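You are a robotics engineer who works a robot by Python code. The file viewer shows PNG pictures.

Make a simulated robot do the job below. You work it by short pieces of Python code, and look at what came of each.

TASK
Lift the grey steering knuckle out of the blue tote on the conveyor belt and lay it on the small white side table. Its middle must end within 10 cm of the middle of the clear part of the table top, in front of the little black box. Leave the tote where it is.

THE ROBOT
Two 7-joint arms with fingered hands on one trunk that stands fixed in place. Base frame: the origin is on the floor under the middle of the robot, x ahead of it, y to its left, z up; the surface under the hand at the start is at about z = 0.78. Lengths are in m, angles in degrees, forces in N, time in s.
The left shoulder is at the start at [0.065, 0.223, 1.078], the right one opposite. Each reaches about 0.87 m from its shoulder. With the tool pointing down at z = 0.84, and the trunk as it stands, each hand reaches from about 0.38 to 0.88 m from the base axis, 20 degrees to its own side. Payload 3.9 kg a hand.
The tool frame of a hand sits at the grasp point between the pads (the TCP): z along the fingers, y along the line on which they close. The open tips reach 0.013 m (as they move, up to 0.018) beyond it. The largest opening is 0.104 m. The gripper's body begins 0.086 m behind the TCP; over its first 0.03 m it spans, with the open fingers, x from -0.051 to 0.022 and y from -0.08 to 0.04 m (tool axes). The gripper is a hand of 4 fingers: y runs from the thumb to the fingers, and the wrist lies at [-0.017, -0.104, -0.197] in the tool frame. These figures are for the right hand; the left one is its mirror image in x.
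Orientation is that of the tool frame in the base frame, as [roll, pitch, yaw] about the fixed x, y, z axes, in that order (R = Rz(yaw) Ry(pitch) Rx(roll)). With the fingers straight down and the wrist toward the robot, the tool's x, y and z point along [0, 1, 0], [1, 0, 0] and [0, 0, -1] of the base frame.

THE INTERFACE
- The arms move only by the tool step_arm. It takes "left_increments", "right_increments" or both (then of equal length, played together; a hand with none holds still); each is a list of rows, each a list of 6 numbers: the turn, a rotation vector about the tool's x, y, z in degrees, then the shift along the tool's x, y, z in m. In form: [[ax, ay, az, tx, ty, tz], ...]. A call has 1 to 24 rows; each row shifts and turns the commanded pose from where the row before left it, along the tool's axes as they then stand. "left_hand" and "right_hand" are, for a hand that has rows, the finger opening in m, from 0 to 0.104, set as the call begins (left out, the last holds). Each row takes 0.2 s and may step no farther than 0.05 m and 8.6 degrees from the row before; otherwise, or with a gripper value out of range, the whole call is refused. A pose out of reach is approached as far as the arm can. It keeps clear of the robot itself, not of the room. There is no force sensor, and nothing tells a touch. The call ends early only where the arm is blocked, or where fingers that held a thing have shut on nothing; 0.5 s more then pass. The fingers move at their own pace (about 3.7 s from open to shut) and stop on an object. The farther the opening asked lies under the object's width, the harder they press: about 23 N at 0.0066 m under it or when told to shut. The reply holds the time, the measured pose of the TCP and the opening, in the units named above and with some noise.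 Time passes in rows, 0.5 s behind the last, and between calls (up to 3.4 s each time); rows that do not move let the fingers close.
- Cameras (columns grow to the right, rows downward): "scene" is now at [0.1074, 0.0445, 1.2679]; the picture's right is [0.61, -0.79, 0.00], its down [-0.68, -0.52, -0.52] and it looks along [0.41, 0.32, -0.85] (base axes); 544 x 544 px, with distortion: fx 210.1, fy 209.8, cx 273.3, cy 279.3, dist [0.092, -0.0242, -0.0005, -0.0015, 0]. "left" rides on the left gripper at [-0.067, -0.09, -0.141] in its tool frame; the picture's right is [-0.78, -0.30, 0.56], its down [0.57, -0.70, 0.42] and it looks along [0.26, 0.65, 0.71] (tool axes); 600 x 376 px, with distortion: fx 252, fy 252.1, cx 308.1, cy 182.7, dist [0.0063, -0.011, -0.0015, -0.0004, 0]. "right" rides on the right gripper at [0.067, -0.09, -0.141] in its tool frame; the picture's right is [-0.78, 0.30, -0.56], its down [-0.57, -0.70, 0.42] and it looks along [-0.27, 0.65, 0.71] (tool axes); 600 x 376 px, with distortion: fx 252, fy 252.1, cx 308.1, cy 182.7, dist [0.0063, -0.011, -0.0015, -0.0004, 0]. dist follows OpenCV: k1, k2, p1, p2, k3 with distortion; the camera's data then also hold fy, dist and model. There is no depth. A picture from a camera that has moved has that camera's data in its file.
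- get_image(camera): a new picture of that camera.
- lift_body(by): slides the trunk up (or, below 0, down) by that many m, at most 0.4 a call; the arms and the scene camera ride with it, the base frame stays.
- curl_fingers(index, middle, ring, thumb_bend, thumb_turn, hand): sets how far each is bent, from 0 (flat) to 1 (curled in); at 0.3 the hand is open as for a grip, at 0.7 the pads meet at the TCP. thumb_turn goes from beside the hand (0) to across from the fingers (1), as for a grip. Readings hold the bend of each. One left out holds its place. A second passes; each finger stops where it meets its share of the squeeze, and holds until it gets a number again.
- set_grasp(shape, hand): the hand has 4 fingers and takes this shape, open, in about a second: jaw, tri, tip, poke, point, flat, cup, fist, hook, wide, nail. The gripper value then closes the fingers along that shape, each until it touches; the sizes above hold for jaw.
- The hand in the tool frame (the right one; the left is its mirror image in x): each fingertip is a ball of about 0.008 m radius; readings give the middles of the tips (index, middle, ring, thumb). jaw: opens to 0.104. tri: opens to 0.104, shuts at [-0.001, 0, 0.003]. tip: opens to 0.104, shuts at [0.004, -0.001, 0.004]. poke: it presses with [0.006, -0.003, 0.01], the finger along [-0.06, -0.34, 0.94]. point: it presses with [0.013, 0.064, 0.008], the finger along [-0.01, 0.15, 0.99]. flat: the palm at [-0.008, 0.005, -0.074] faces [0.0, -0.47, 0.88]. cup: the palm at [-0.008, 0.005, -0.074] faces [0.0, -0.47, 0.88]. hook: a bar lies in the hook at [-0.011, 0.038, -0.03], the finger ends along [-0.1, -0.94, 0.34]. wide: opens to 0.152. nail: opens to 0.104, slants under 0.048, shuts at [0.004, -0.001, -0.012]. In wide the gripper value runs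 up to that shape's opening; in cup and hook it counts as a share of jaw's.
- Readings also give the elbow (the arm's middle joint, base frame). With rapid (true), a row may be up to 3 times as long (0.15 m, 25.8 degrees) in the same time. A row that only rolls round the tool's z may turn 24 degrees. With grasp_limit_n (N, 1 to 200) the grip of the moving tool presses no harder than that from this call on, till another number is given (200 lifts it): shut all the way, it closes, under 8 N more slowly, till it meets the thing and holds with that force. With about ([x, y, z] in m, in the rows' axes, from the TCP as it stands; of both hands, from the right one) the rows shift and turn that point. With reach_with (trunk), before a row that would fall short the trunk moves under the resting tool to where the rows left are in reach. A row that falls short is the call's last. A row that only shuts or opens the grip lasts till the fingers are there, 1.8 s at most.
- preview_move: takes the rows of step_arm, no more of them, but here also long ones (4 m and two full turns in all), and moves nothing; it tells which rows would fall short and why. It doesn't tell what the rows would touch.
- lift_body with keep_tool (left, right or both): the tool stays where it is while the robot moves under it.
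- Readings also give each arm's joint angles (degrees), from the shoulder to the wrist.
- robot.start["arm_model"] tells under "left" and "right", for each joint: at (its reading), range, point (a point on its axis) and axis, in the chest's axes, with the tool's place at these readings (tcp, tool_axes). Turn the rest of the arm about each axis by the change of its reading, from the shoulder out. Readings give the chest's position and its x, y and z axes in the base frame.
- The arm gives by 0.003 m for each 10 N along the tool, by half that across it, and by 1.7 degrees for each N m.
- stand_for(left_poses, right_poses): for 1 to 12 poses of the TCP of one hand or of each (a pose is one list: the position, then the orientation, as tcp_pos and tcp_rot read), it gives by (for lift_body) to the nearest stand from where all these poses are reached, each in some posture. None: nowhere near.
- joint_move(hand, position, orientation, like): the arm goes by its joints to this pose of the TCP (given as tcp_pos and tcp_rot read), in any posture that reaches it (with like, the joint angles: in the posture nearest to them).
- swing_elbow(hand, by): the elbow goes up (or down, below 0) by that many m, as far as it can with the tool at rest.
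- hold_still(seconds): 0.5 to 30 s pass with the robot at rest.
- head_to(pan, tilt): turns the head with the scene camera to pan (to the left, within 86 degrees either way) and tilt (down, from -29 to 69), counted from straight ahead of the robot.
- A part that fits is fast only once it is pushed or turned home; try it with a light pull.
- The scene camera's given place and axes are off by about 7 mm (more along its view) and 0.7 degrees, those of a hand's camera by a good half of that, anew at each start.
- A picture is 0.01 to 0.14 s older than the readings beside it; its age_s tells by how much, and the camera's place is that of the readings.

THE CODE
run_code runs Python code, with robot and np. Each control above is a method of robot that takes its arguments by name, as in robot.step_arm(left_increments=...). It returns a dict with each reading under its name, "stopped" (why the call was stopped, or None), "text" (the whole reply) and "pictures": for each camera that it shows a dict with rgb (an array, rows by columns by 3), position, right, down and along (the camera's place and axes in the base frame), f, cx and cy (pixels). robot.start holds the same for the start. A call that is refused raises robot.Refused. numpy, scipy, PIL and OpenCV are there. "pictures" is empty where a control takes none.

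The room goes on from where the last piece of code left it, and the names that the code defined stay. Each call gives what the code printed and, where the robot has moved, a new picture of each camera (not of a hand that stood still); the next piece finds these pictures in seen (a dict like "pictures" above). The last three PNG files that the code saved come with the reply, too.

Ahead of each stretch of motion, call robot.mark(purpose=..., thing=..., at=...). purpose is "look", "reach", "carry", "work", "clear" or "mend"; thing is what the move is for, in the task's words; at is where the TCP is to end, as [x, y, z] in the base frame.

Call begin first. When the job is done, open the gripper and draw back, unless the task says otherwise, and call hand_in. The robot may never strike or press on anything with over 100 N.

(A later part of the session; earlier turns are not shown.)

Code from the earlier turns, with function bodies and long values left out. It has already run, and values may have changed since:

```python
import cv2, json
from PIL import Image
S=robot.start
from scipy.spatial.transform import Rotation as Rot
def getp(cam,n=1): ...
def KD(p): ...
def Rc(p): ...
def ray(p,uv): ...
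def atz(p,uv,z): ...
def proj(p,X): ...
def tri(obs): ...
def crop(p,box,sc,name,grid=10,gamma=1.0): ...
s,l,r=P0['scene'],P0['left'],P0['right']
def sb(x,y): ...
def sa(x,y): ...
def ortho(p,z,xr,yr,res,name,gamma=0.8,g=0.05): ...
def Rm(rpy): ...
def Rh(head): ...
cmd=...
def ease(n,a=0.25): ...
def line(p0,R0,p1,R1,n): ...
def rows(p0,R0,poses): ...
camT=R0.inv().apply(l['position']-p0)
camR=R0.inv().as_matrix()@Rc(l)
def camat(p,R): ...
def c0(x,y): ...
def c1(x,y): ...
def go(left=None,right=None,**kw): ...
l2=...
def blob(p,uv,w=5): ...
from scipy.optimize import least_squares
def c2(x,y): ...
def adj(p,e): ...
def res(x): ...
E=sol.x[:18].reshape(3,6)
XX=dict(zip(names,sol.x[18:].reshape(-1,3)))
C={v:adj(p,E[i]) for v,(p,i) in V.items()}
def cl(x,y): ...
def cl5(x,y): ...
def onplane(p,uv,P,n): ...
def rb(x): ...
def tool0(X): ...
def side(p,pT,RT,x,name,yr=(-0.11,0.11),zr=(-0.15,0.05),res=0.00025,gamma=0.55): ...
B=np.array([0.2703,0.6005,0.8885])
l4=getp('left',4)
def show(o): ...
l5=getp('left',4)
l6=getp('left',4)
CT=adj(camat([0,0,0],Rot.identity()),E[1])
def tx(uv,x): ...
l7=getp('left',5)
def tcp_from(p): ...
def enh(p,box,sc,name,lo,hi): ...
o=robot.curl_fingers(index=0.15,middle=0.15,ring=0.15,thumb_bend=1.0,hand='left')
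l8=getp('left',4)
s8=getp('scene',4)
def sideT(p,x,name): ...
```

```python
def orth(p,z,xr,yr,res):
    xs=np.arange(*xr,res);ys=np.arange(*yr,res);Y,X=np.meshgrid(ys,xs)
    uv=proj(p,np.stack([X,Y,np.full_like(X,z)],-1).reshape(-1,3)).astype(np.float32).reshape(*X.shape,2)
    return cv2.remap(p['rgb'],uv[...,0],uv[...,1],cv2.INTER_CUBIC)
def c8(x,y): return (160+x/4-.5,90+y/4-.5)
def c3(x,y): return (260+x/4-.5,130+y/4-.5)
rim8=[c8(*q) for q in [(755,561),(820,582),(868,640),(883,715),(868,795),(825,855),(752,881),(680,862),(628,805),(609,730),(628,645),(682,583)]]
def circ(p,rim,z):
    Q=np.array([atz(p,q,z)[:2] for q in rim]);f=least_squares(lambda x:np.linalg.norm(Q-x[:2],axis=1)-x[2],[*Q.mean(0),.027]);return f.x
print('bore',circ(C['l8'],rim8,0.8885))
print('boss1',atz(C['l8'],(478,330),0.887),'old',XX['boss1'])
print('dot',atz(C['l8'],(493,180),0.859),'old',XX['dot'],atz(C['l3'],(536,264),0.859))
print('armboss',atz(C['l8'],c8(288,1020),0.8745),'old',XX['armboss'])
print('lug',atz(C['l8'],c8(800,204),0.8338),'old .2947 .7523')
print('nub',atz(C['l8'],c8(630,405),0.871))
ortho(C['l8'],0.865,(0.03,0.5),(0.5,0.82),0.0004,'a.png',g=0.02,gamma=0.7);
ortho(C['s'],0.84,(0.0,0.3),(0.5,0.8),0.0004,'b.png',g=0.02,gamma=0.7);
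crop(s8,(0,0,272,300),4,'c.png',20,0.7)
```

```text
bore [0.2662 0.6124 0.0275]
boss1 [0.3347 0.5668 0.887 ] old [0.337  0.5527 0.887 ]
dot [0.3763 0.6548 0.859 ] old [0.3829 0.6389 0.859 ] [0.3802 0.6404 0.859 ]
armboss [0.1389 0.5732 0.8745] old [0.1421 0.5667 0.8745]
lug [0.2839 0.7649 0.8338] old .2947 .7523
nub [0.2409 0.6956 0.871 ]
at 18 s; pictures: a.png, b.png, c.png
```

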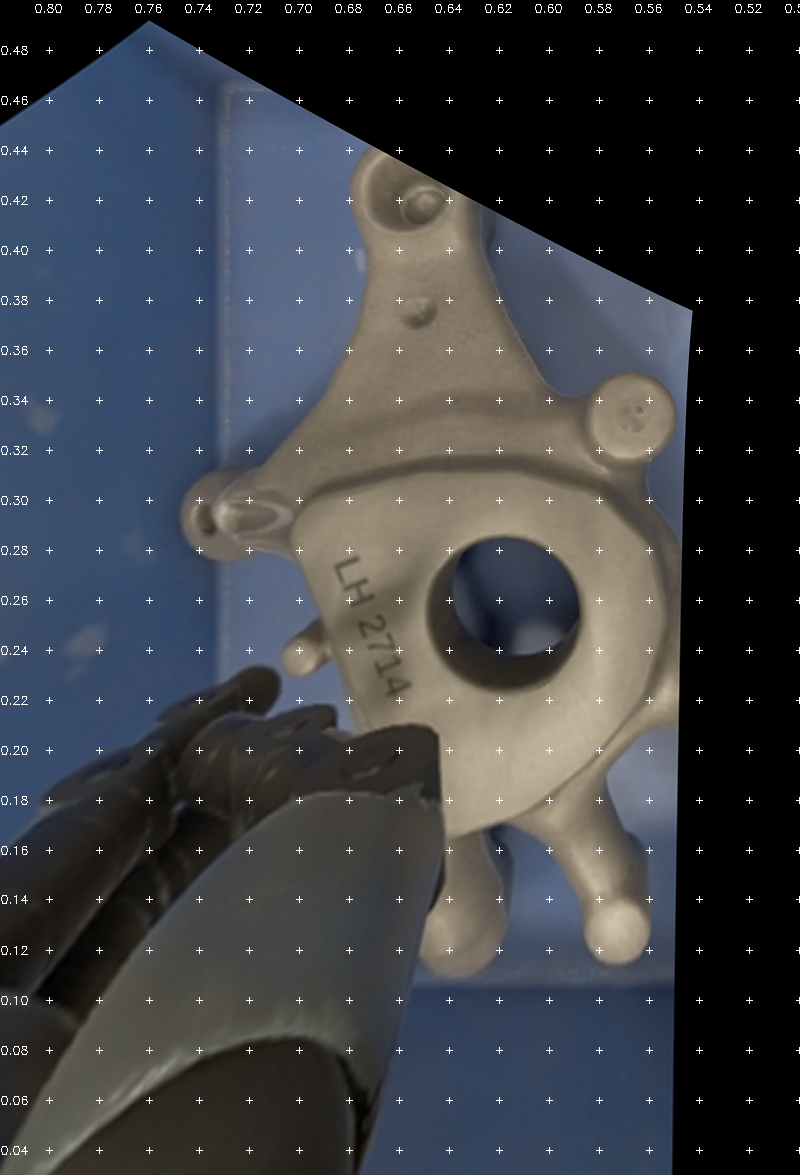

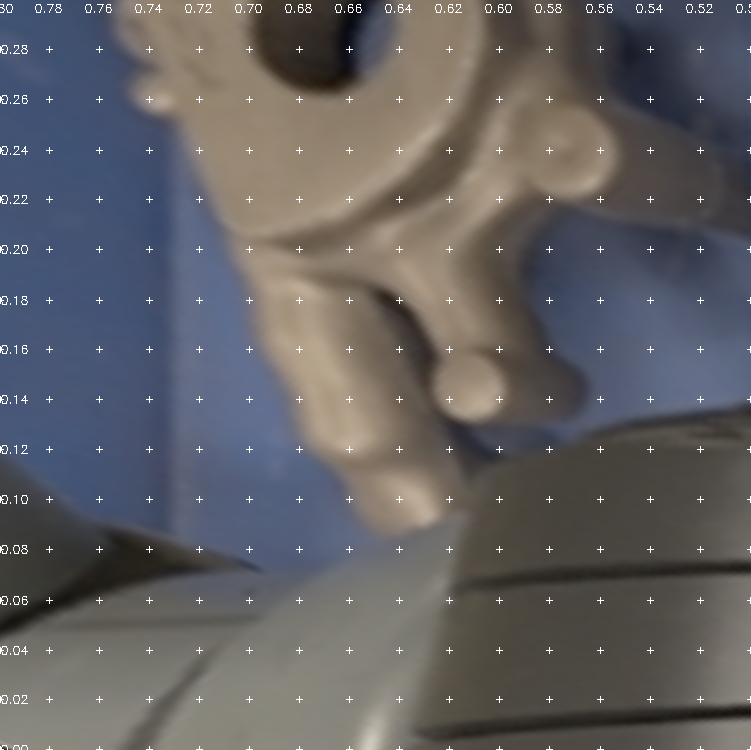

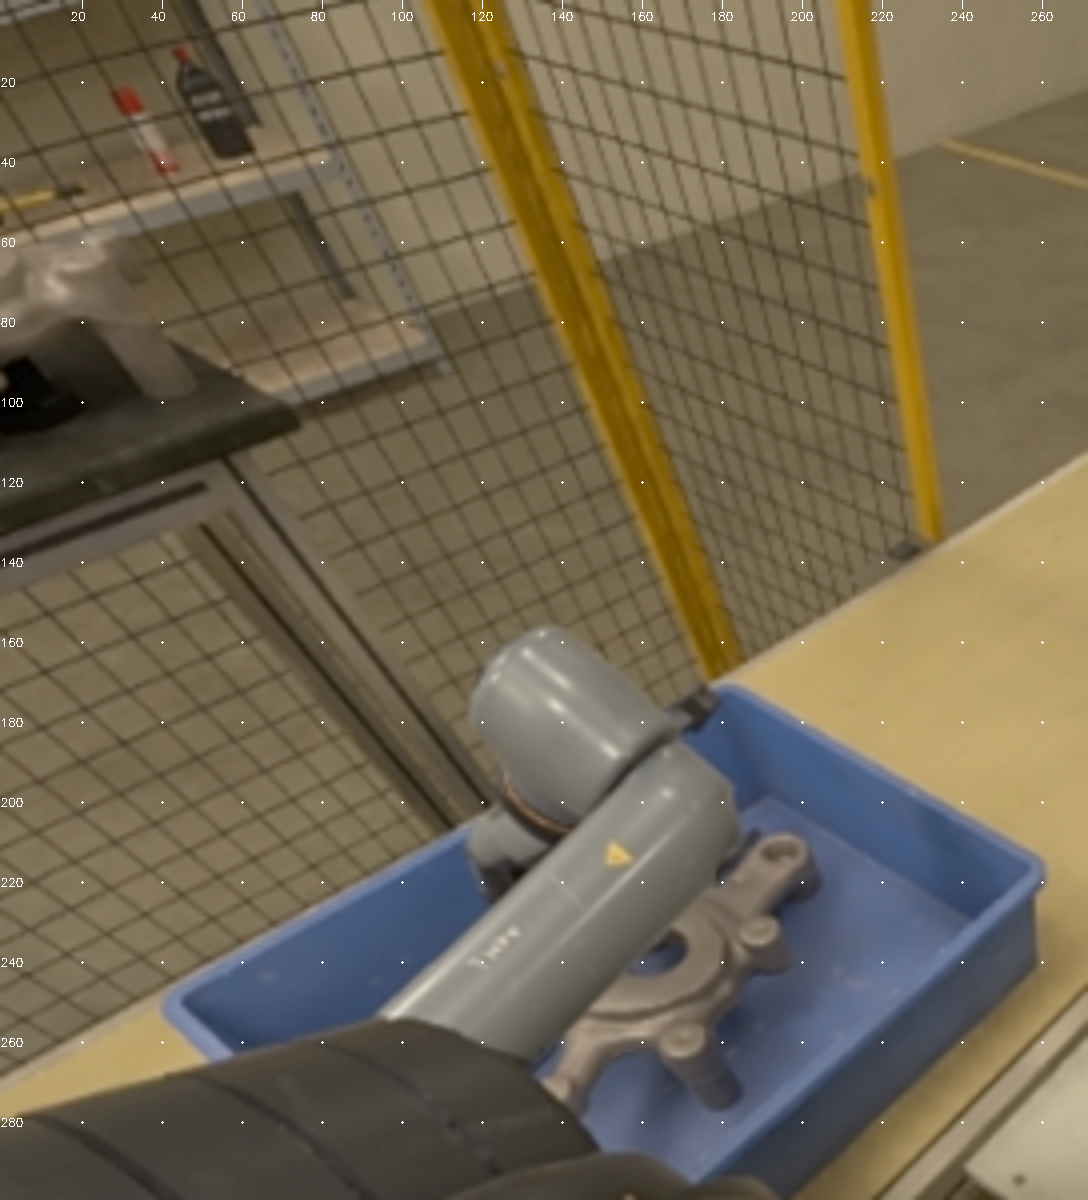

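```python
g=0.002
gx,gy,gz=np.meshgrid(np.arange(.05,.48,g),np.arange(.48,.79,g),np.arange(.806,.892,g),indexing='ij')
GP=np.stack([gx,gy,gz],-1)
def poly(pts):
    m=np.zeros(gx.shape[:2],np.uint8);cv2.fillPoly(m,[np.round(np.array([[(y-.48)/g,(x-.05)/g] for x,y in pts])).astype(np.int32)],1);return m[...,None]>0
def cap(a,b,r):
    a,b=np.array(a),np.array(b);t=np.clip(((GP-a)@(b-a))/((b-a)@(b-a)),0,1);return np.linalg.norm(GP-a-t[...,None]*(b-a),axis=-1)<r
def cyl(x,y,r,z0,z1): return (np.hypot(gx-x,gy-y)<r)&(gz>z0)&(gz<z1)
plate=poly([(.195,.635),(.30,.672),(.314,.66),(.321,.615),(.318,.585),(.31,.566),(.293,.55),(.265,.545),(.235,.555),(.21,.577),(.194,.61)])
body=poly([(.19,.66),(.26,.68),(.29,.70),(.32,.70),(.345,.67),(.345,.57),(.31,.55),(.29,.54),(.25,.53),(.21,.545),(.185,.58)])
for zb,back in ((.856,0),(.856,1),(.85,1)):
    M=plate&(gz>.865)&(gz<.8885)|body&(gz>zb)&(gz<.874)
    M|=poly([(.335,.575),(.335,.695),(.36,.672),(.41,.665),(.41,.62),(.36,.597)])&(gz>.838)&(gz<.859)
    M|=cyl(.436,.646,.025,.809,.849)|cyl(.337,.553,.019,.852,.887)|cyl(.2255,.519,.019,.845,.885)|cyl(.226,.518,.016,.809,.85)|cyl(.142,.567,.014,.848,.875)
    M|=cap((.2,.59,.86),(.145,.568,.858),.014)|cap((.19,.645,.855),(.12,.635,.843),.021)|cap((.12,.635,.843),(.095,.645,.828),.02)|cap((.3,.68,.858),(.295,.74,.83),.014)|cyl(.295,.752,.02,.81,.834)
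    if back: M|=cap((.19,.645,.855),(.31,.675,.852),.018)
    M&=~(cyl(.2705,.6003,.027,.8,.9)|cyl(.2705,.6003,.04,.8,.865)|cyl(.436,.646,.016,.83,.9))
    print(M.sum()*g**3*1e3,'L',GP[M].mean(0),GP[M].mean(0)-B)
# arm model
AM=S['arm_model']['left'];q0=np.array(AM['at']);AX=np.array(AM['axis']);PT=np.array(AM['point']);RNG=np.array(AM['range'])
def fk(q):
    R=np.eye(3);t=np.zeros(3);pts=[];axs=[]
    for i in range(7):
        pts.append(R@PT[i]+t);axs.append(R@AX[i])
        Ri=Rot.from_rotvec(AX[i]/np.linalg.norm(AX[i])*np.radians(q[i]-q0[i])).as_matrix()
        t=R@(PT[i]-Ri@PT[i])+t;R=R@Ri
    return R@np.array(AM['tcp'])+t,R@np.array(AM['tool_axes']).T,np.array(pts),np.array(axs)
qn=np.array(o['left_joint angles']);f=fk(qn);print(f[0]+o['chest position'],Rot.from_matrix(f[1]).as_euler('xyz',degrees=True),f[2]+o['chest position'])
def ik(p,R,cz,qi):
    def r_(q):
        f=fk(q);return np.r_[(f[0]+[0,0,cz]-p)*1000,np.degrees((Rot.from_matrix(f[1])*R.inv()).as_rotvec())*3,(q-qi)*0.01]
    z=least_squares(r_,np.clip(qi,RNG[:,0]+3.1,RNG[:,1]-3.1),bounds=(RNG[:,0]+3,RNG[:,1]-3));return z.x,np.linalg.norm(z.fun[:6])
def Rhp(h,pitch): return Rh(h)*Rot.from_euler('x',-pitch,degrees=True)
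print(Rhp(0,15).apply([0,0,1]))
B2=np.array([0.2662,0.6122,0.8885])
for cz in (1.228,1.30):
  q=qn
  for h in (60,20,0,-20,-40,-55,-70):
    R=Rhp(h,15);p=B2+[0,0,0.03]-R.apply([0,0.035,-0.074])
    q,e=ik(p,R,cz,q);print(cz,h,q.round(),round(e,1),'elbow',(fk(q)[2][3]+[0,0,cz]).round(2),'wrist',(fk(q)[2][5]+[0,0,cz]).round(3))
print('bench corner',tri([(C['s8'],(74,102)),(C['l2'],(256,-5))]))
print('tote rear corner',atz(C['s8'],(42,251),0.919),atz(C['s8'],(181,171),0.919),atz(C['s8'],(260,217),0.919))
```

```text
1.0507039999999999 L [0.2658 0.6196 0.8565] [-0.0045  0.0191 -0.032 ]
1.114496 L [0.2657 0.622  0.8559] [-0.0046  0.0215 -0.0326]
1.1719600000000001 L [0.2658 0.6207 0.8557] [-0.0045  0.0202 -0.0328]
[0.2623 0.6271 0.9232] [-179.9162   -0.3973 -164.2547] [[ 0.0701  0.1539  1.2275]
 [ 0.0595  0.2225  1.2304]
 [ 0.0188  0.2779  1.1774]
 [-0.0504  0.421   1.0487]
 [ 0.0576  0.454   1.0472]
 [ 0.2757  0.5226  1.1199]
 [ 0.2664  0.5544  1.076 ]]
[ 0.2588 -0.     -0.9659]
1.228 60 [-54.  37.  14. 119. -14. -47.  84.] 0.0 elbow [-0.15  0.37  1.09] wrist [0.168 0.476 1.001]
1.228 20 [-63.  43.  25. 116.  51. -14.   8.] 0.0 elbow [-0.16  0.39  1.15] wrist [0.104 0.571 1.001]
1.228 0 [-50.  36.  41. 107.  96. -45. -52.] 0.0 elbow [-0.14  0.38  1.09] wrist [0.1   0.629 1.001]
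1.228 -20 [-42.  42.  44.  92. 107. -66. -73.] 0.0 elbow [-0.1   0.41  1.08] wrist [0.116 0.685 1.001]
1.228 -40 [-32.  50.  41.  77. 111. -84. -89.] 0.0 elbow [-0.04  0.45  1.08] wrist [0.15  0.732 1.001]
1.228 -55 [ -23.   56.   35.   65.  110.  -96. -101.] 0.0 elbow [0.   0.47 1.09] wrist [0.185 0.758 1.001]
1.228 -70 [ -11.   61.   27.   53.  106. -108. -113.] 0.0 elbow [0.05 0.48 1.1 ] wrist [0.225 0.774 1.001]
1.3 60 [-48.  35.   7. 106. -25. -41.  93.] 0.0 elbow [-0.13  0.37  1.14] wrist [0.168 0.477 1.001]
1.3 20 [-54.  43.  12.  92. -25.   7.  79.] 0.0 elbow [-0.14  0.4   1.18] wrist [0.104 0.571 1.001]
1.3 0 [-50.  50.  11.  79. -24.  30.  71.] 0.0 elbow [-0.11  0.43  1.19] wrist [0.1   0.629 1.001]
1.3 -20 [-41.  58.   5.  64. -25.  52.  62.] 0.0 elbow [-0.07  0.46  1.19] wrist [0.116 0.685 1.001]
1.3 -40 [-26.  63.  -6.  44. -30.  74.  52.] 0.0 elbow [-0.    0.48  1.17] wrist [0.15  0.732 1.001]
1.3 -55 [ -8.  63. -19.  24. -36.  91.  42.] 0.0 elbow [0.06 0.48 1.16] wrist [0.184 0.758 1.001]
1.3 -70 [  22.   66. -144.   18.   56.  102.   19.] 2.3 elbow [0.13 0.48 1.17] wrist [0.224 0.771 1.003]
bench corner (array([0.3557, 0.9333, 1.0912]), [0.0347, 0.0347])
tote rear corner [0.0282 0.7853 0.919 ] [0.5116 0.791  0.919 ] [0.5097 0.4062 0.919 ]
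at 18 s; pictures: none, as the robot has not moved
```

```python
o=robot.curl_fingers(index=0.85,middle=0.85,ring=0.0,thumb_bend=0.0,thumb_turn=0.0,hand='left');show(o)
l9=getp('left',4);s9=getp('scene',4)
crop(l9,(60,60,460,376),3,'a.png',20,0.6);sideT(l9,-0.02,'b.png')
```

```text
{'stopped': None, 'clock': 19.3, 'left_tcp_pos': [0.2599, 0.6274, 0.9244], 'left_tcp_rot': [-179.8, -0.4, -164.2], 'left_finger_gap': 0.066, 'left_shape': 'fingers', 'left_bend': [0.68, 0.71, 0.09, 0.34, 0.71], 'left_fingertips': [[-0.0082, 0.0121, 0.0034], [0.01, 0.0081, 0.0003], [0.0374, 0.0869, -0.0141], [-0.0407, -0.0607, -0.0057]], 'left_joint angles': [-31.3, 42.6, 26.1, 120.0, 14.1, -103.9, 92.9], 'left_elbow': [-0.0504, 0.4252, 1.0491], 'chest position': [0.0003, 0.0005, 1.2274]}
at 19 s; pictures: scene, left, a.png, b.png
```

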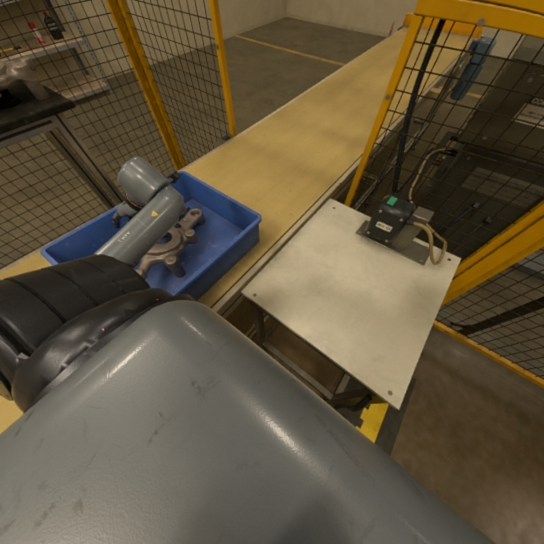

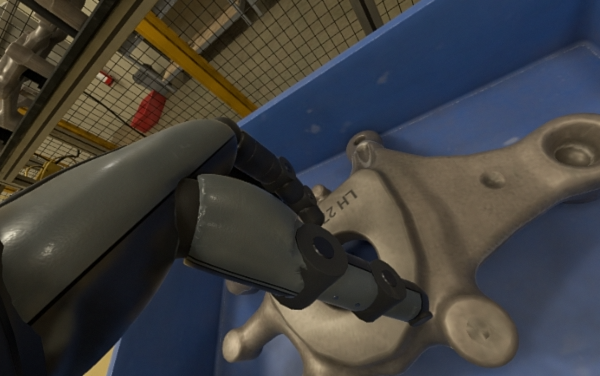

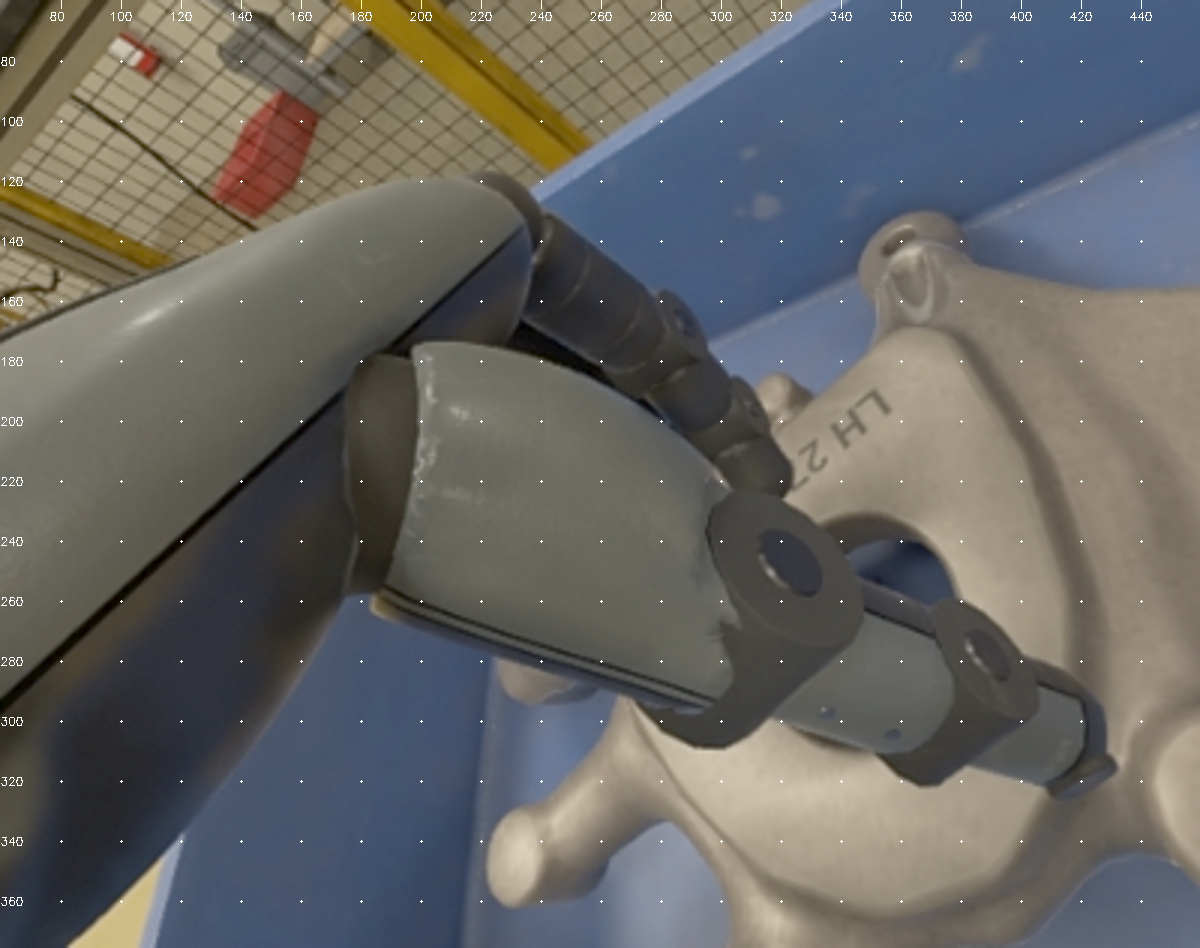

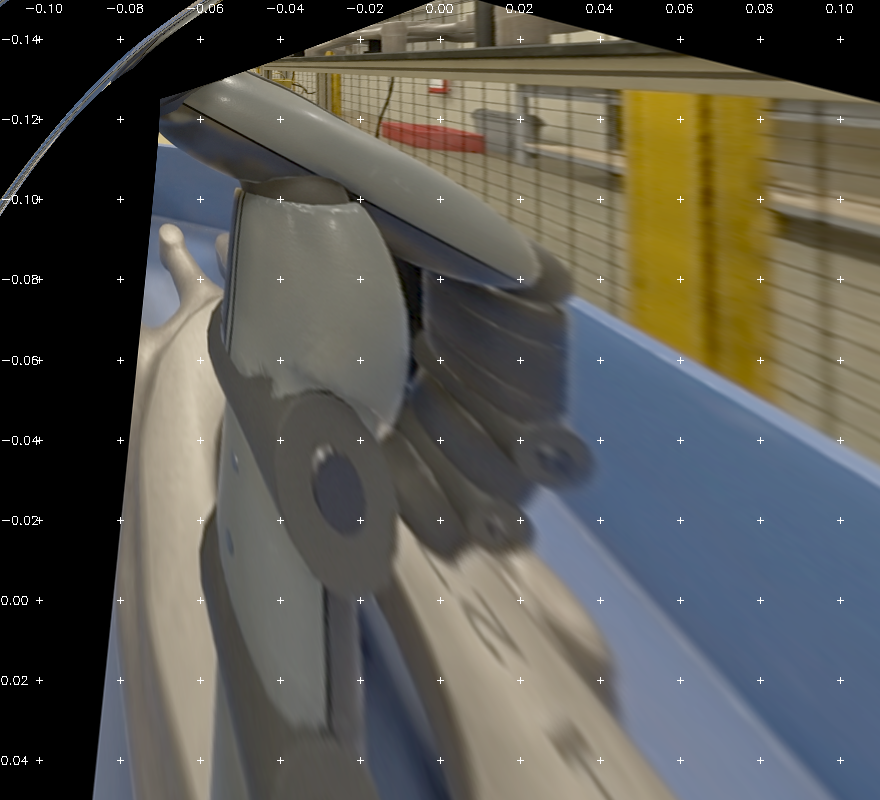

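```python
o=robot.hold_still(seconds=2.0);show(o)
l9=getp('left',4);s9=getp('scene',4)
crop(l9,(100,0,600,376),3,'a.png',20,0.6);sideT(l9,-0.02,'b.png')
```

```text
{'stopped': None, 'clock': 21.3, 'left_tcp_pos': [0.2599, 0.6275, 0.9244], 'left_tcp_rot': [-179.8, -0.4, -164.2], 'left_finger_gap': 0.1002, 'left_shape': 'fingers', 'left_bend': [0.83, 0.85, 0.0, 0.02, 0.15], 'left_fingertips': [[-0.0062, -0.0141, -0.0199], [0.0112, -0.012, -0.0262], [0.0386, 0.0961, -0.024], [-0.1014, -0.0565, -0.0692]], 'left_joint angles': [-31.3, 42.6, 26.1, 120.0, 14.1, -103.9, 92.9], 'left_elbow': [-0.0504, 0.4252, 1.0491], 'chest position': [0.0003, 0.0005, 1.2274]}
at 21 s; pictures: scene, left, a.png, b.png
```

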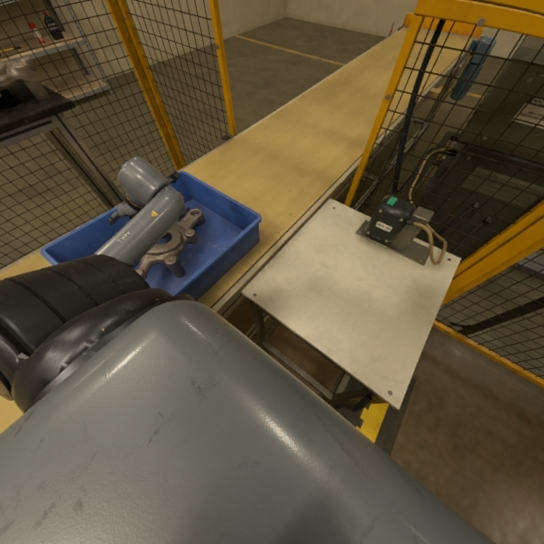

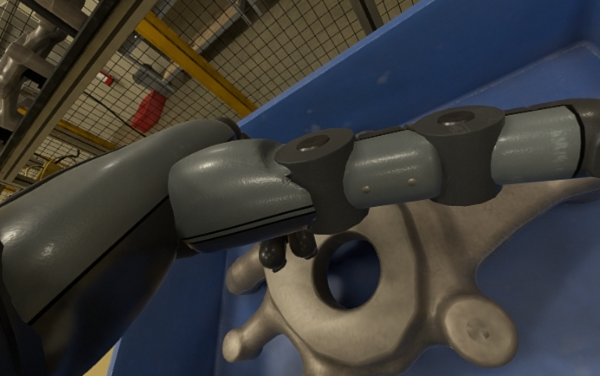

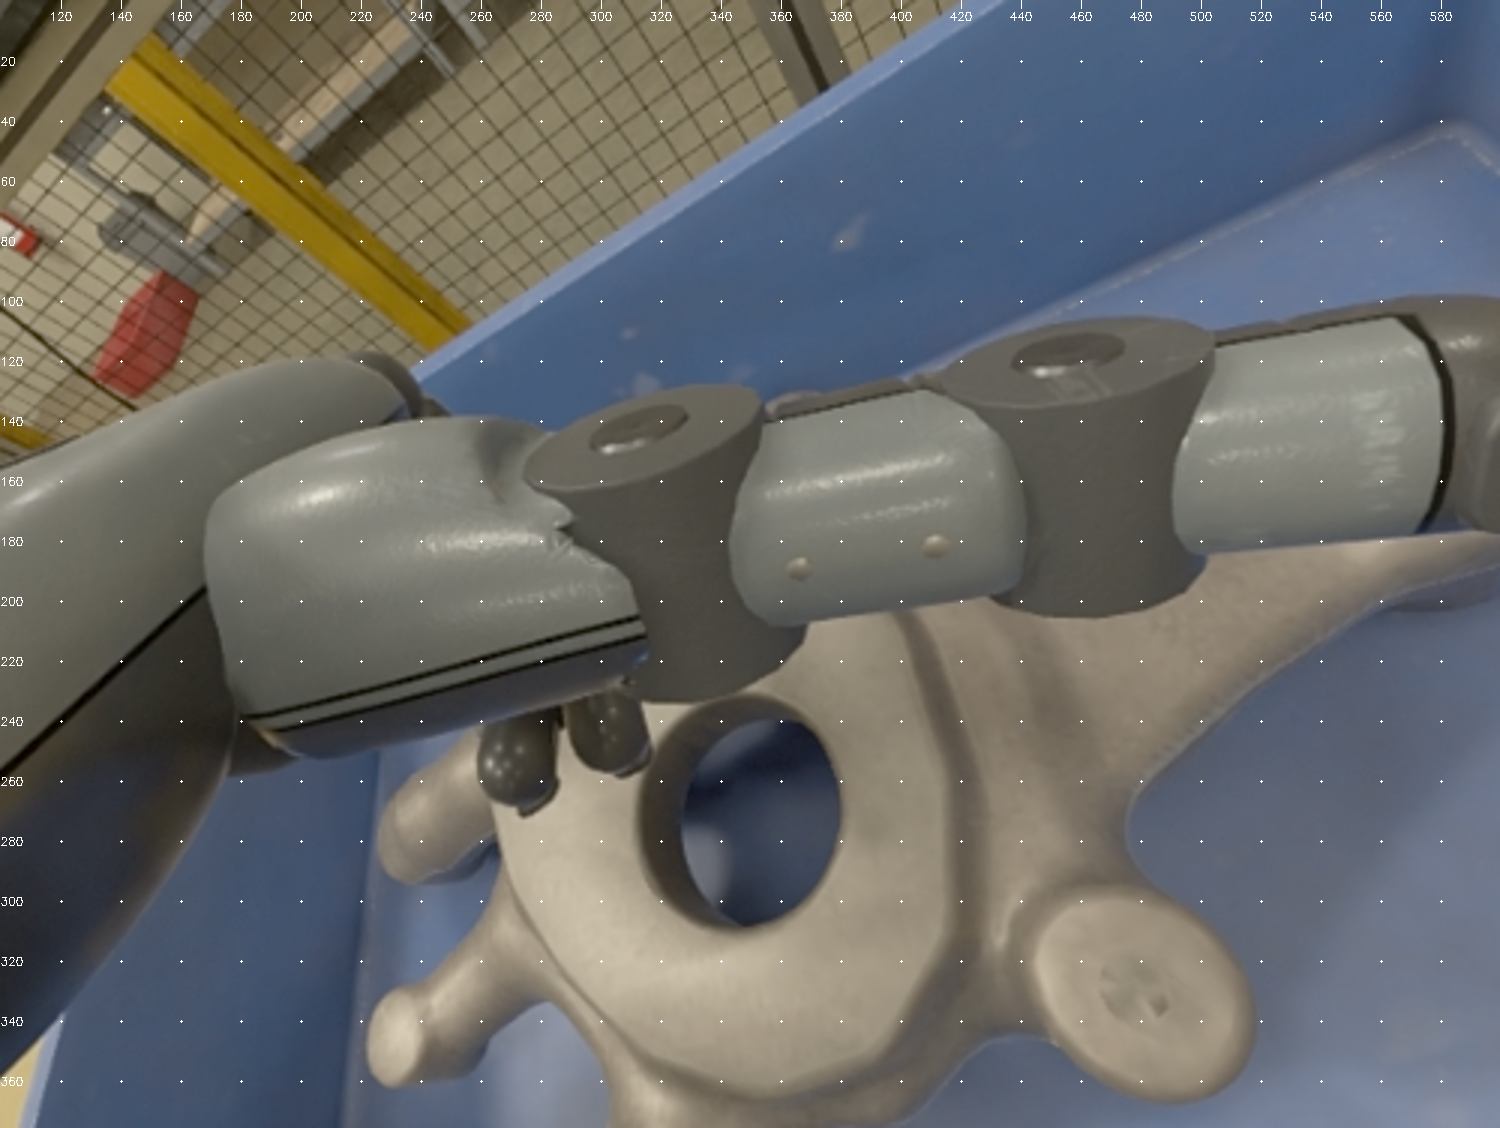

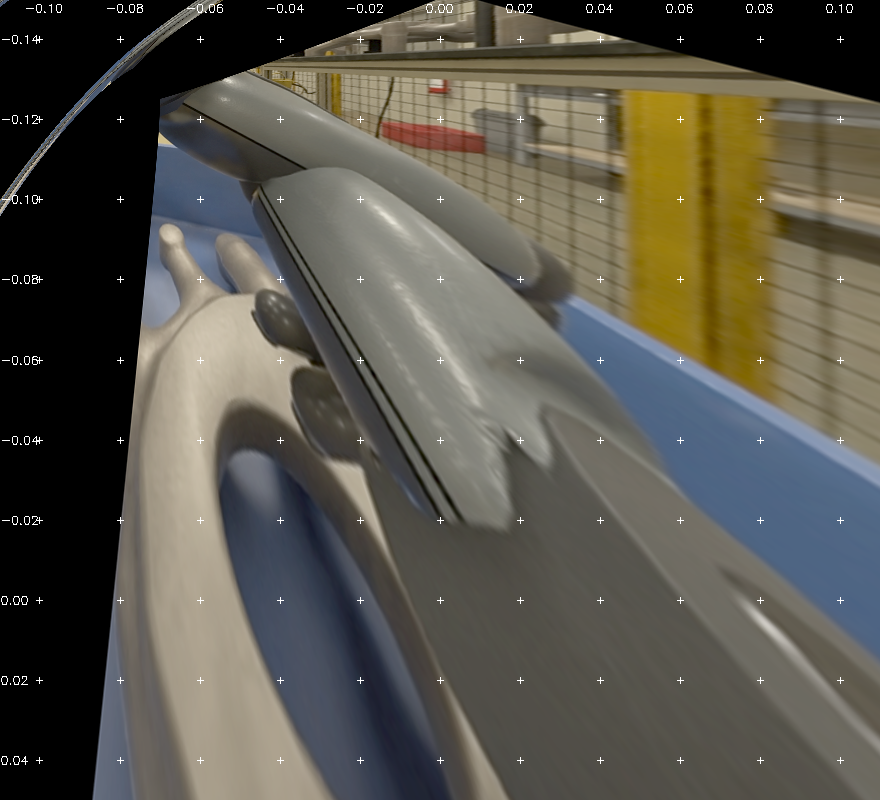

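```python
def caps(q,cz):
    t,R,P,A=fk(q);P=P+[0,0,cz]
    a5=A[4]/np.linalg.norm(A[4]);fe=P[4]+a5*((P[5]-P[4])@a5)
    return {'fore':(P[4],fe),'link':(fe,P[5]),'house':(P[6],P[5]+A[6]*0.045),'elbow':(P[3],P[4])}
im=cv2.resize(s9['rgb'][130:310,40:240],None,fx=5,fy=5,interpolation=cv2.INTER_CUBIC)
cs=adj(s9,E[0])
for k,(a,b) in caps(np.array(o['left_joint angles']),1.2275).items():
    for X in (a,b):
        d=X-cs['position'];d/=np.linalg.norm(d);e1=np.cross(d,[0,0,1]);e1/=np.linalg.norm(e1);e2=np.cross(d,e1)
        c=proj(cs,[X+0.042*(np.cos(t)*e1+np.sin(t)*e2) for t in np.linspace(0,6.28,30)])
        cv2.polylines(im,[((c-[40,130]+.5)*5).astype(np.int32)],True,(255,0,0),1)
Image.fromarray(im).save('a.png')
rim=np.array([[x,y,.921] for x in np.linspace(.022,.518,60) for y in (.40,.415,.78,.797)]+[[x,y,.921] for y in np.linspace(.40,.797,50) for x in (.022,.037,.503,.518)])
def clear(q,cz):
    out={}
    for k,(a,b) in caps(q,cz).items():
        t=np.clip(((rim-a)@(b-a))/((b-a)@(b-a)),0,1);out[k]=round(float(np.linalg.norm(rim-a-t[:,None]*(b-a),axis=1).min()-0.042),3)
    return out
Mt=np.array([0.001,0.029,-0.077])
def ik3(p,R,cz,qi,ez):
    def r_(q):
        f=fk(q);return np.r_[(f[0]+[0,0,cz]-p)*1000,np.degrees((Rot.from_matrix(f[1])*R.inv()).as_rotvec())*3,(f[2][3][2]-ez)*30,(q-qi)*0.003]
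    z=least_squares(r_,np.clip(qi,RNG[:,0]+3.1,RNG[:,1]-3.1),bounds=(RNG[:,0]+3,RNG[:,1]-3),max_nfev=60);return z.x,np.linalg.norm(z.fun[:6])
for h,qi in ((105,qn),(-75,np.array([-11,61,27,53,106,-108,-113.]))):
  for pitch in (10,17):
    for ez in (-0.18,-0.10,-0.03):
        R=Rhp(h,pitch);p=B2+[0,0,0.024]-R.apply(Mt)
        q,e=ik3(p,R,1.228,qi,ez);print(h,pitch,q.round(),round(e,1),'elbow',(fk(q)[2][3]+[0,0,1.228]).round(2),clear(q,1.228))
```

```text
105 10 [-32.  44.   5. 114.  -1. -96. 110.] 0.0 elbow [-0.05  0.42  1.05] {'fore': 0.002, 'link': 0.002, 'house': 0.052, 'elbow': 0.045}
105 10 [-37.  65.  -2. 116.  15. -93. 128.] 0.0 elbow [-0.04  0.48  1.13] {'fore': 0.009, 'link': 0.009, 'house': 0.052, 'elbow': 0.106}
105 10 [-39.  82.  -9. 118.  27. -87. 142.] 0.0 elbow [0.  0.5 1.2] {'fore': 0.017, 'link': 0.017, 'house': 0.052, 'elbow': 0.162}
105 17 [-31.  45.   1. 111.  -8. -97. 113.] 0.0 elbow [-0.05  0.42  1.05] {'fore': -0.02, 'link': -0.02, 'house': 0.033, 'elbow': 0.038}
105 17 [-34.  66.  -9. 114.  10. -96. 132.] 0.0 elbow [-0.02  0.48  1.13] {'fore': -0.012, 'link': -0.012, 'house': 0.033, 'elbow': 0.1}
105 17 [-32.  85. -19. 116.  23. -91. 146.] 0.0 elbow [0.02 0.51 1.2 ] {'fore': -0.003, 'link': -0.003, 'house': 0.033, 'elbow': 0.16}
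-75 10 [  -8.   55.   34.   58.   91. -112. -114.] 0.0 elbow [0.06 0.47 1.07] {'fore': 0.094, 'link': 0.046, 'house': 0.032, 'elbow': 0.109}
-75 10 [ -15.   69.   13.   56.  115. -100. -117.] 0.0 elbow [0.05 0.49 1.13] {'fore': 0.092, 'link': 0.046, 'house': 0.032, 'elbow': 0.147}
-75 10 [  -2.   87.  -34.   51.  151.  -89. -130.] 0.0 elbow [0.09 0.51 1.2 ] {'fore': 0.084, 'link': 0.046, 'house': 0.032, 'elbow': 0.214}
-75 17 [  -6.   60.   25.   49.  102. -112. -118.] 0.1 elbow [0.07 0.48 1.09] {'fore': 0.073, 'link': 0.025, 'house': 0.016, 'elbow': 0.124}
-75 17 [  -7.   70.    5.   46.  122. -104. -122.] 0.0 elbow [0.07 0.5  1.13] {'fore': 0.071, 'link': 0.025, 'house': 0.015, 'elbow': 0.15}
-75 17 [  12.   83.  -53.   39.  161.  -98. -135.] 0.0 elbow [0.12 0.51 1.18] {'fore': 0.062, 'link': 0.025, 'house': 0.016, 'elbow': 0.209}
at 21 s; pictures: a.png
```

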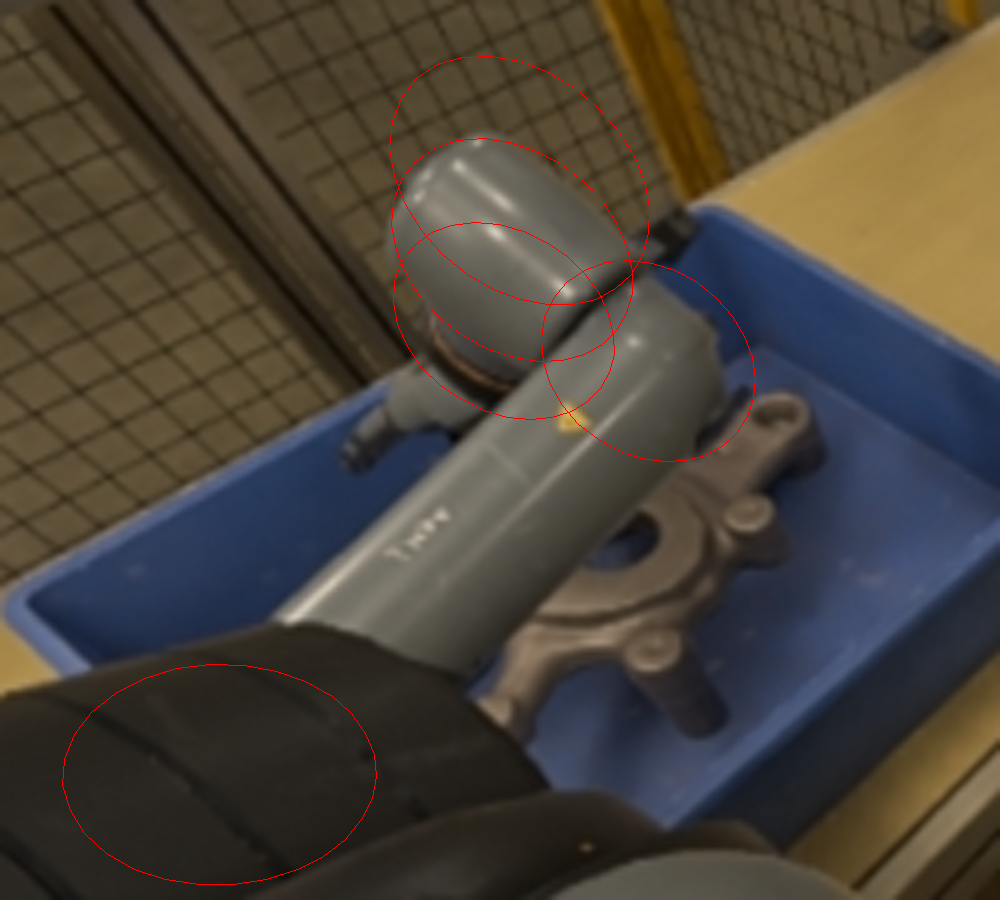

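```python
cmd['left']=[np.array([0.2612,0.6272,0.9247]),Rh(106)]
H2=-75.0;fw=np.array([np.cos(np.radians(H2)),np.sin(np.radians(H2)),0])
def mpose(M,h,pitch):
    R=Rhp(h,pitch);return (np.array(M)-R.apply(Mt),R)
M0=cmd['left'][0]+cmd['left'][1].apply(Mt);M1=B2+0.008*fw+[0,0,0.104]
sm=lambda t:np.clip(t,0,1)**2*(3-2*np.clip(t,0,1))
PL=[mpose(M0+(M1-M0)*t,106+(H2-106)*t,17*sm((t-0.45)/0.55)) for t in ease(24,0.09)]
rw=rows(*cmd['left'],PL);print(M0,M1,np.linalg.norm(np.array(rw)[:,:3],axis=1).max())
print(robot.preview_move(left_increments=rw)['text'])
q=np.array(o['left_joint angles'])
for p,R in PL[1::2]:
    q,e=ik(p,R,1.2275,q);print(q.round(),round(e,1),(fk(q)[2][3]+[0,0,1.228]).round(2),clear(q,1.2275))
```

```text
[0.2522 0.6548 1.0017] [0.2683 0.6045 0.9925] 8.546290690129693
every row is in reach
left fingertips at the last pose, as now bent (base frame): [[0.255, 0.626, 0.924], [0.271, 0.632, 0.93], [0.326, 0.537, 0.96], [0.149, 0.655, 0.958]]
[-36.  42.  28. 123.  15. -98.  88.] 0.0 [-0.07  0.41  1.06] {'fore': 0.09, 'link': 0.13, 'house': 0.165, 'elbow': 0.09}
[-44.  40.  31. 127.  18. -85.  75.] 0.0 [-0.11  0.4   1.07] {'fore': 0.103, 'link': 0.13, 'house': 0.164, 'elbow': 0.104}
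[-51.  38.  35. 129.  25. -71.  59.] 0.0 [-0.13  0.39  1.09] {'fore': 0.119, 'link': 0.136, 'house': 0.169, 'elbow': 0.126}
[-57.  39.  39. 128.  36. -59.  42.] 0.0 [-0.15  0.39  1.12] {'fore': 0.134, 'link': 0.148, 'house': 0.167, 'elbow': 0.153}
[-61.  41.  43. 126.  54. -50.  19.] 0.0 [-0.16  0.39  1.14] {'fore': 0.15, 'link': 0.169, 'house': 0.157, 'elbow': 0.177}
[-61.  43.  47. 121.  73. -51.  -8.] 0.0 [-0.16  0.4   1.15] {'fore': 0.163, 'link': 0.172, 'house': 0.152, 'elbow': 0.185}
[-55.  44.  50. 113.  89. -58. -35.] 0.0 [-0.14  0.41  1.13] {'fore': 0.163, 'link': 0.165, 'house': 0.148, 'elbow': 0.174}
[-48.  46.  52. 104. 101. -69. -56.] 0.0 [-0.11  0.42  1.11] {'fore': 0.154, 'link': 0.158, 'house': 0.136, 'elbow': 0.157}
[-40.  50.  50.  92. 109. -82. -73.] 0.0 [-0.08  0.44  1.1 ] {'fore': 0.143, 'link': 0.136, 'house': 0.114, 'elbow': 0.143}
[-32.  55.  46.  80. 113. -96. -87.] 0.0 [-0.04  0.47  1.1 ] {'fore': 0.138, 'link': 0.117, 'house': 0.097, 'elbow': 0.138}
[ -22.   61.   39.   69.  113. -109.  -99.] 0.0 [0.01 0.48 1.11] {'fore': 0.142, 'link': 0.107, 'house': 0.088, 'elbow': 0.141}
[ -19.   65.   33.   65.  115. -112. -105.] 0.0 [0.03 0.49 1.12] {'fore': 0.155, 'link': 0.106, 'house': 0.086, 'elbow': 0.154}
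at 21 s; pictures: scene
```

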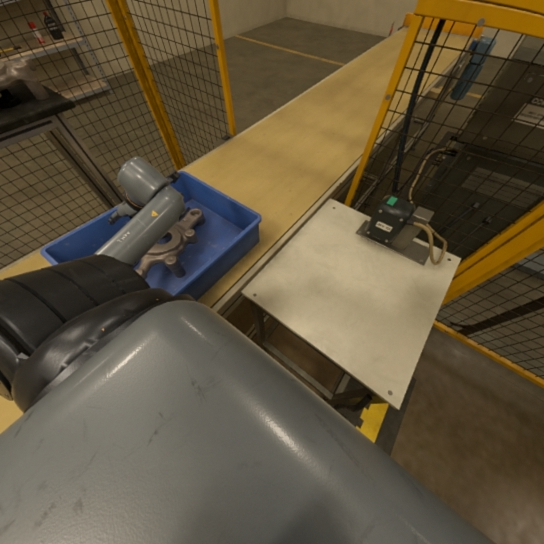

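```python
robot.mark(purpose='mend',thing='grey steering knuckle',at=[float(x) for x in PL[-1][0]])
o=robot.curl_fingers(index=0.76,middle=0.76,hand='left')
o=go(PL)
def snap(tag):
    a=getp('left',4);b=getp('scene',4);C['l'+tag]=adj(a,E[1]);C['s'+tag]=adj(b,E[0]);return C['l'+tag],C['s'+tag]
la,sa_=snap('10')
print(cmd['left'][0],cmd['left'][1].as_euler('xyz',degrees=True),clear(np.array(o['left_joint angles']),o['chest position'][2]))
crop(la,(200,130,500,376),4,'a.png',20,0.7)
ortho(la,0.8885,(0.17,0.37),(0.50,0.72),0.0003,'b.png',g=0.02,gamma=0.7);
```

```text
{'stopped': None, 'clock': 27.7, 'left_tcp_pos': [0.2663, 0.6089, 0.9087], 'left_tcp_rot': [162.8, -0.1, 15.1], 'left_finger_gap': 0.1222, 'left_shape': 'fingers', 'left_bend': [0.76, 0.76, 0.0, 0.0, 0.0], 'left_fingertips': [[-0.0059, -0.005, -0.0058], [0.0106, -0.0039, -0.0077], [0.0386, 0.0961, -0.024], [-0.1075, -0.0463, -0.0882]], 'left_joint angles': [-21.3, 68.9, 27.8, 64.2, 121.3, -108.4, -107.5], 'left_elbow': [0.0263, 0.4997, 1.1397], "left joints allow a turn about the tool's z of": [70.0, -260.0], 'chest position': [0.0004, 0.0006, 1.2272]}
[0.266  0.6093 0.9104] [163.  -0.  15.] {'fore': 0.156, 'link': 0.104, 'house': 0.085, 'elbow': 0.168}
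at 28 s; pictures: scene, left, a.png, b.png
```

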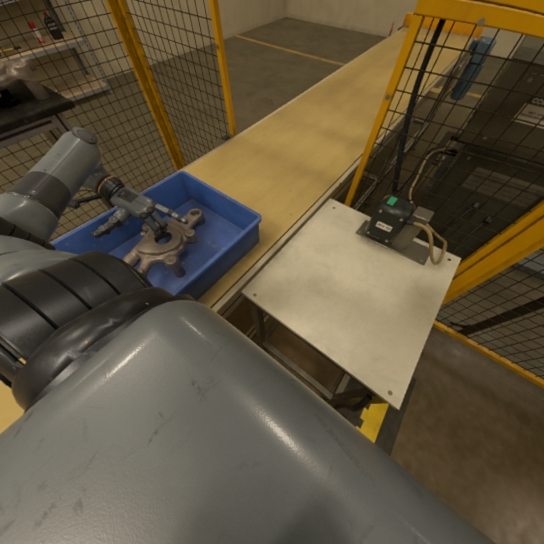

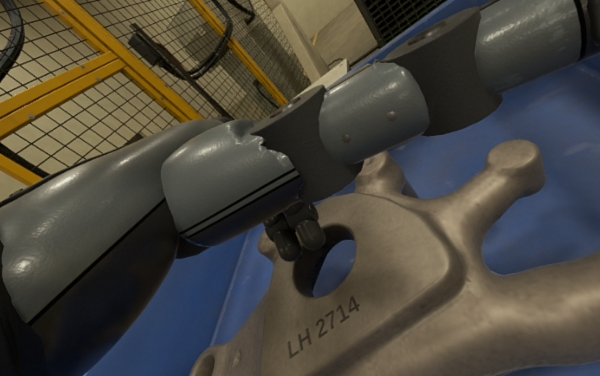

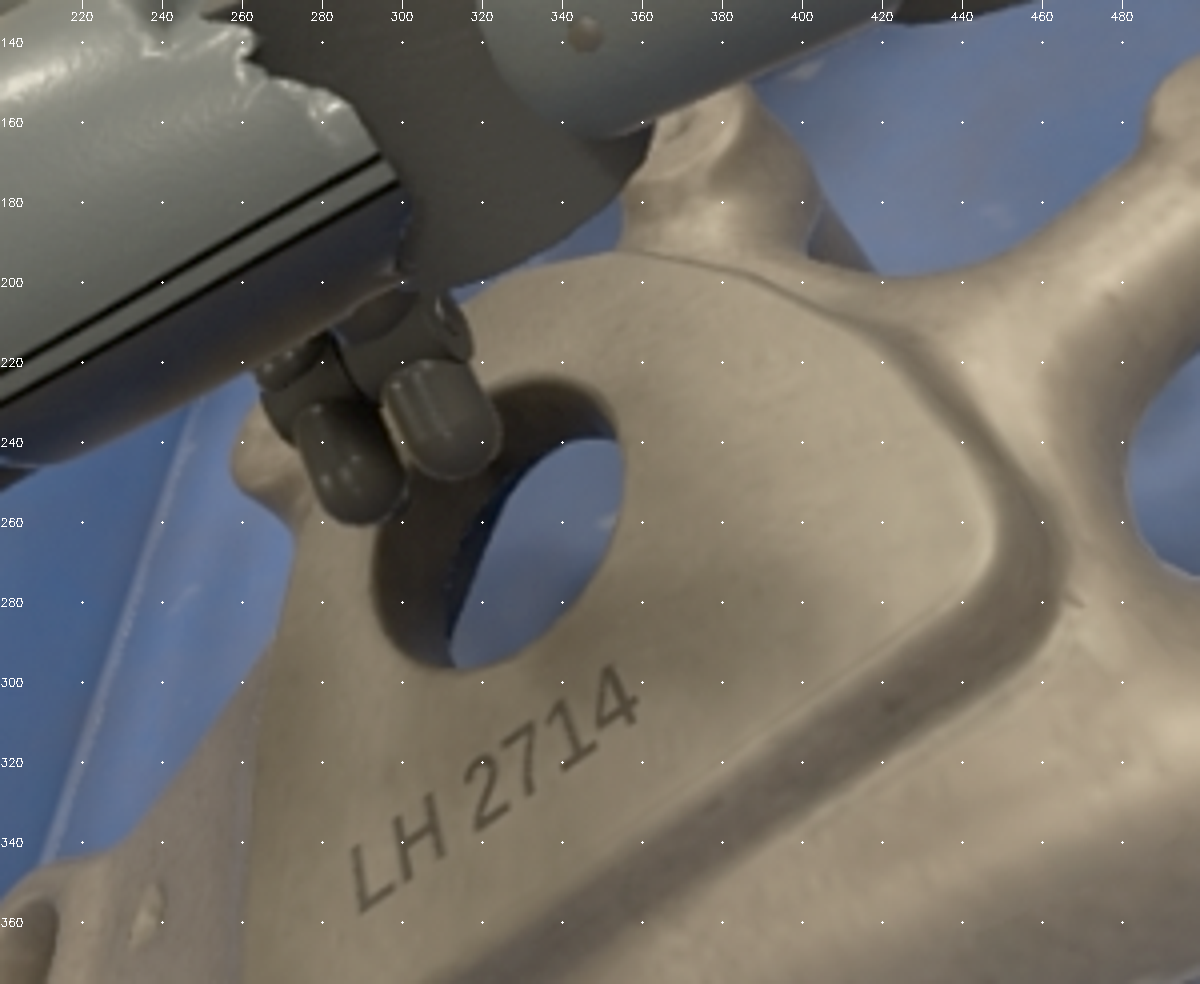

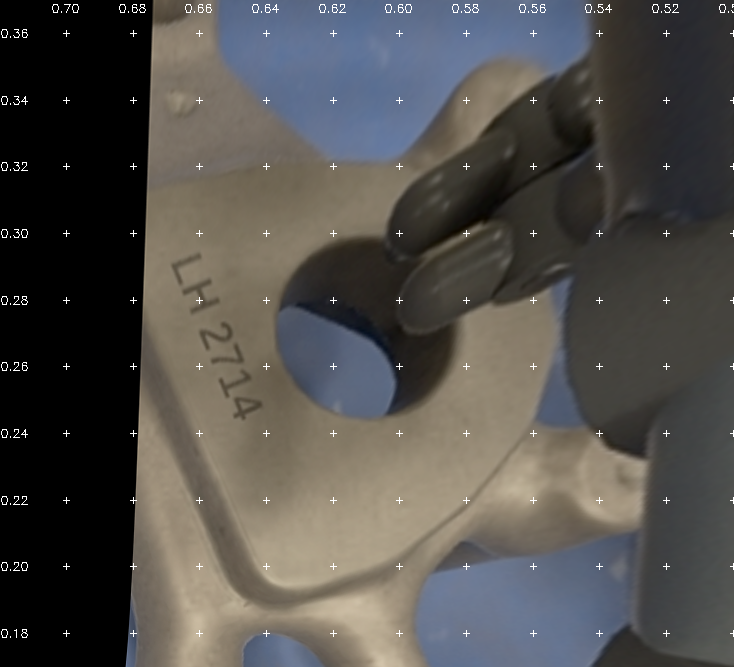

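```python
def c10(x,y): return (200+x/4-.5,130+y/4-.5)
rim10=[c10(*q) for q in [(540,375),(590,388),(620,425),(626,475),(612,545),(570,615),(520,655),(460,670),(410,655),(380,615),(372,560),(490,383)]]
def rb(x):
    P=x[:3];n=np.array([x[3],x[4],1]);n/=np.linalg.norm(n)
    return np.r_[[np.linalg.norm(onplane(C[v],uv,P,n)-P)-x[5] for v,L in (('l8',rim8),('l10',rim10)) for uv in L],x[3:5]*0.02]
b=least_squares(rb,[.27,.61,.889,0,0,.027]);print(b.x,np.abs(b.fun).max())
print('L corner',tri([(C['l8'],c8(786,425)),(C['l10'],c10(353,850))]),tri([(C['l8'],c8(768,402)),(C['l10'],c10(364,910))]))
pt,Rt=np.array(o['left_tcp_pos']),Rm(o['left_tcp_rot'])
tips=pt+Rt.apply(o['left_fingertips']);print(tips,proj(CT,o['left_fingertips']),proj(C['s10'],tips))
print('bore in tool',Rt.inv().apply(b.x[:3]-pt),tcp_from(getp('left')))
crop(C['s10'],(90,170,220,290),8,'a.png',10,0.7)
```

```text
[ 0.2683  0.6119  0.8922 -0.0018  0.0147  0.0269] 0.0009381921750673816
L corner (array([0.2882, 0.6618, 0.8938]), [0.0007, 0.0007]) (array([0.2853, 0.6689, 0.893 ]), [0.0009, 0.0009])
[[0.2589 0.6136 0.9128]
 [0.275  0.6175 0.9149]
 [0.3255 0.5372 0.9601]
 [0.1441 0.6487 0.9791]] [[312.4446 238.1673]
 [290.1864 249.0822]
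 [226.919  161.5237]
 [570.4831  20.479 ]] [[156.4016 233.5119]
 [159.6474 229.4519]
 [184.945  221.1652]
 [ 96.9013 234.6873]]
bore in tool [ 0.0027 -0.0071  0.0151] (array([0.2679, 0.6083, 0.9095]), array([162.7743,  -0.1156,  15.1777]))
at 28 s; pictures: a.png
```

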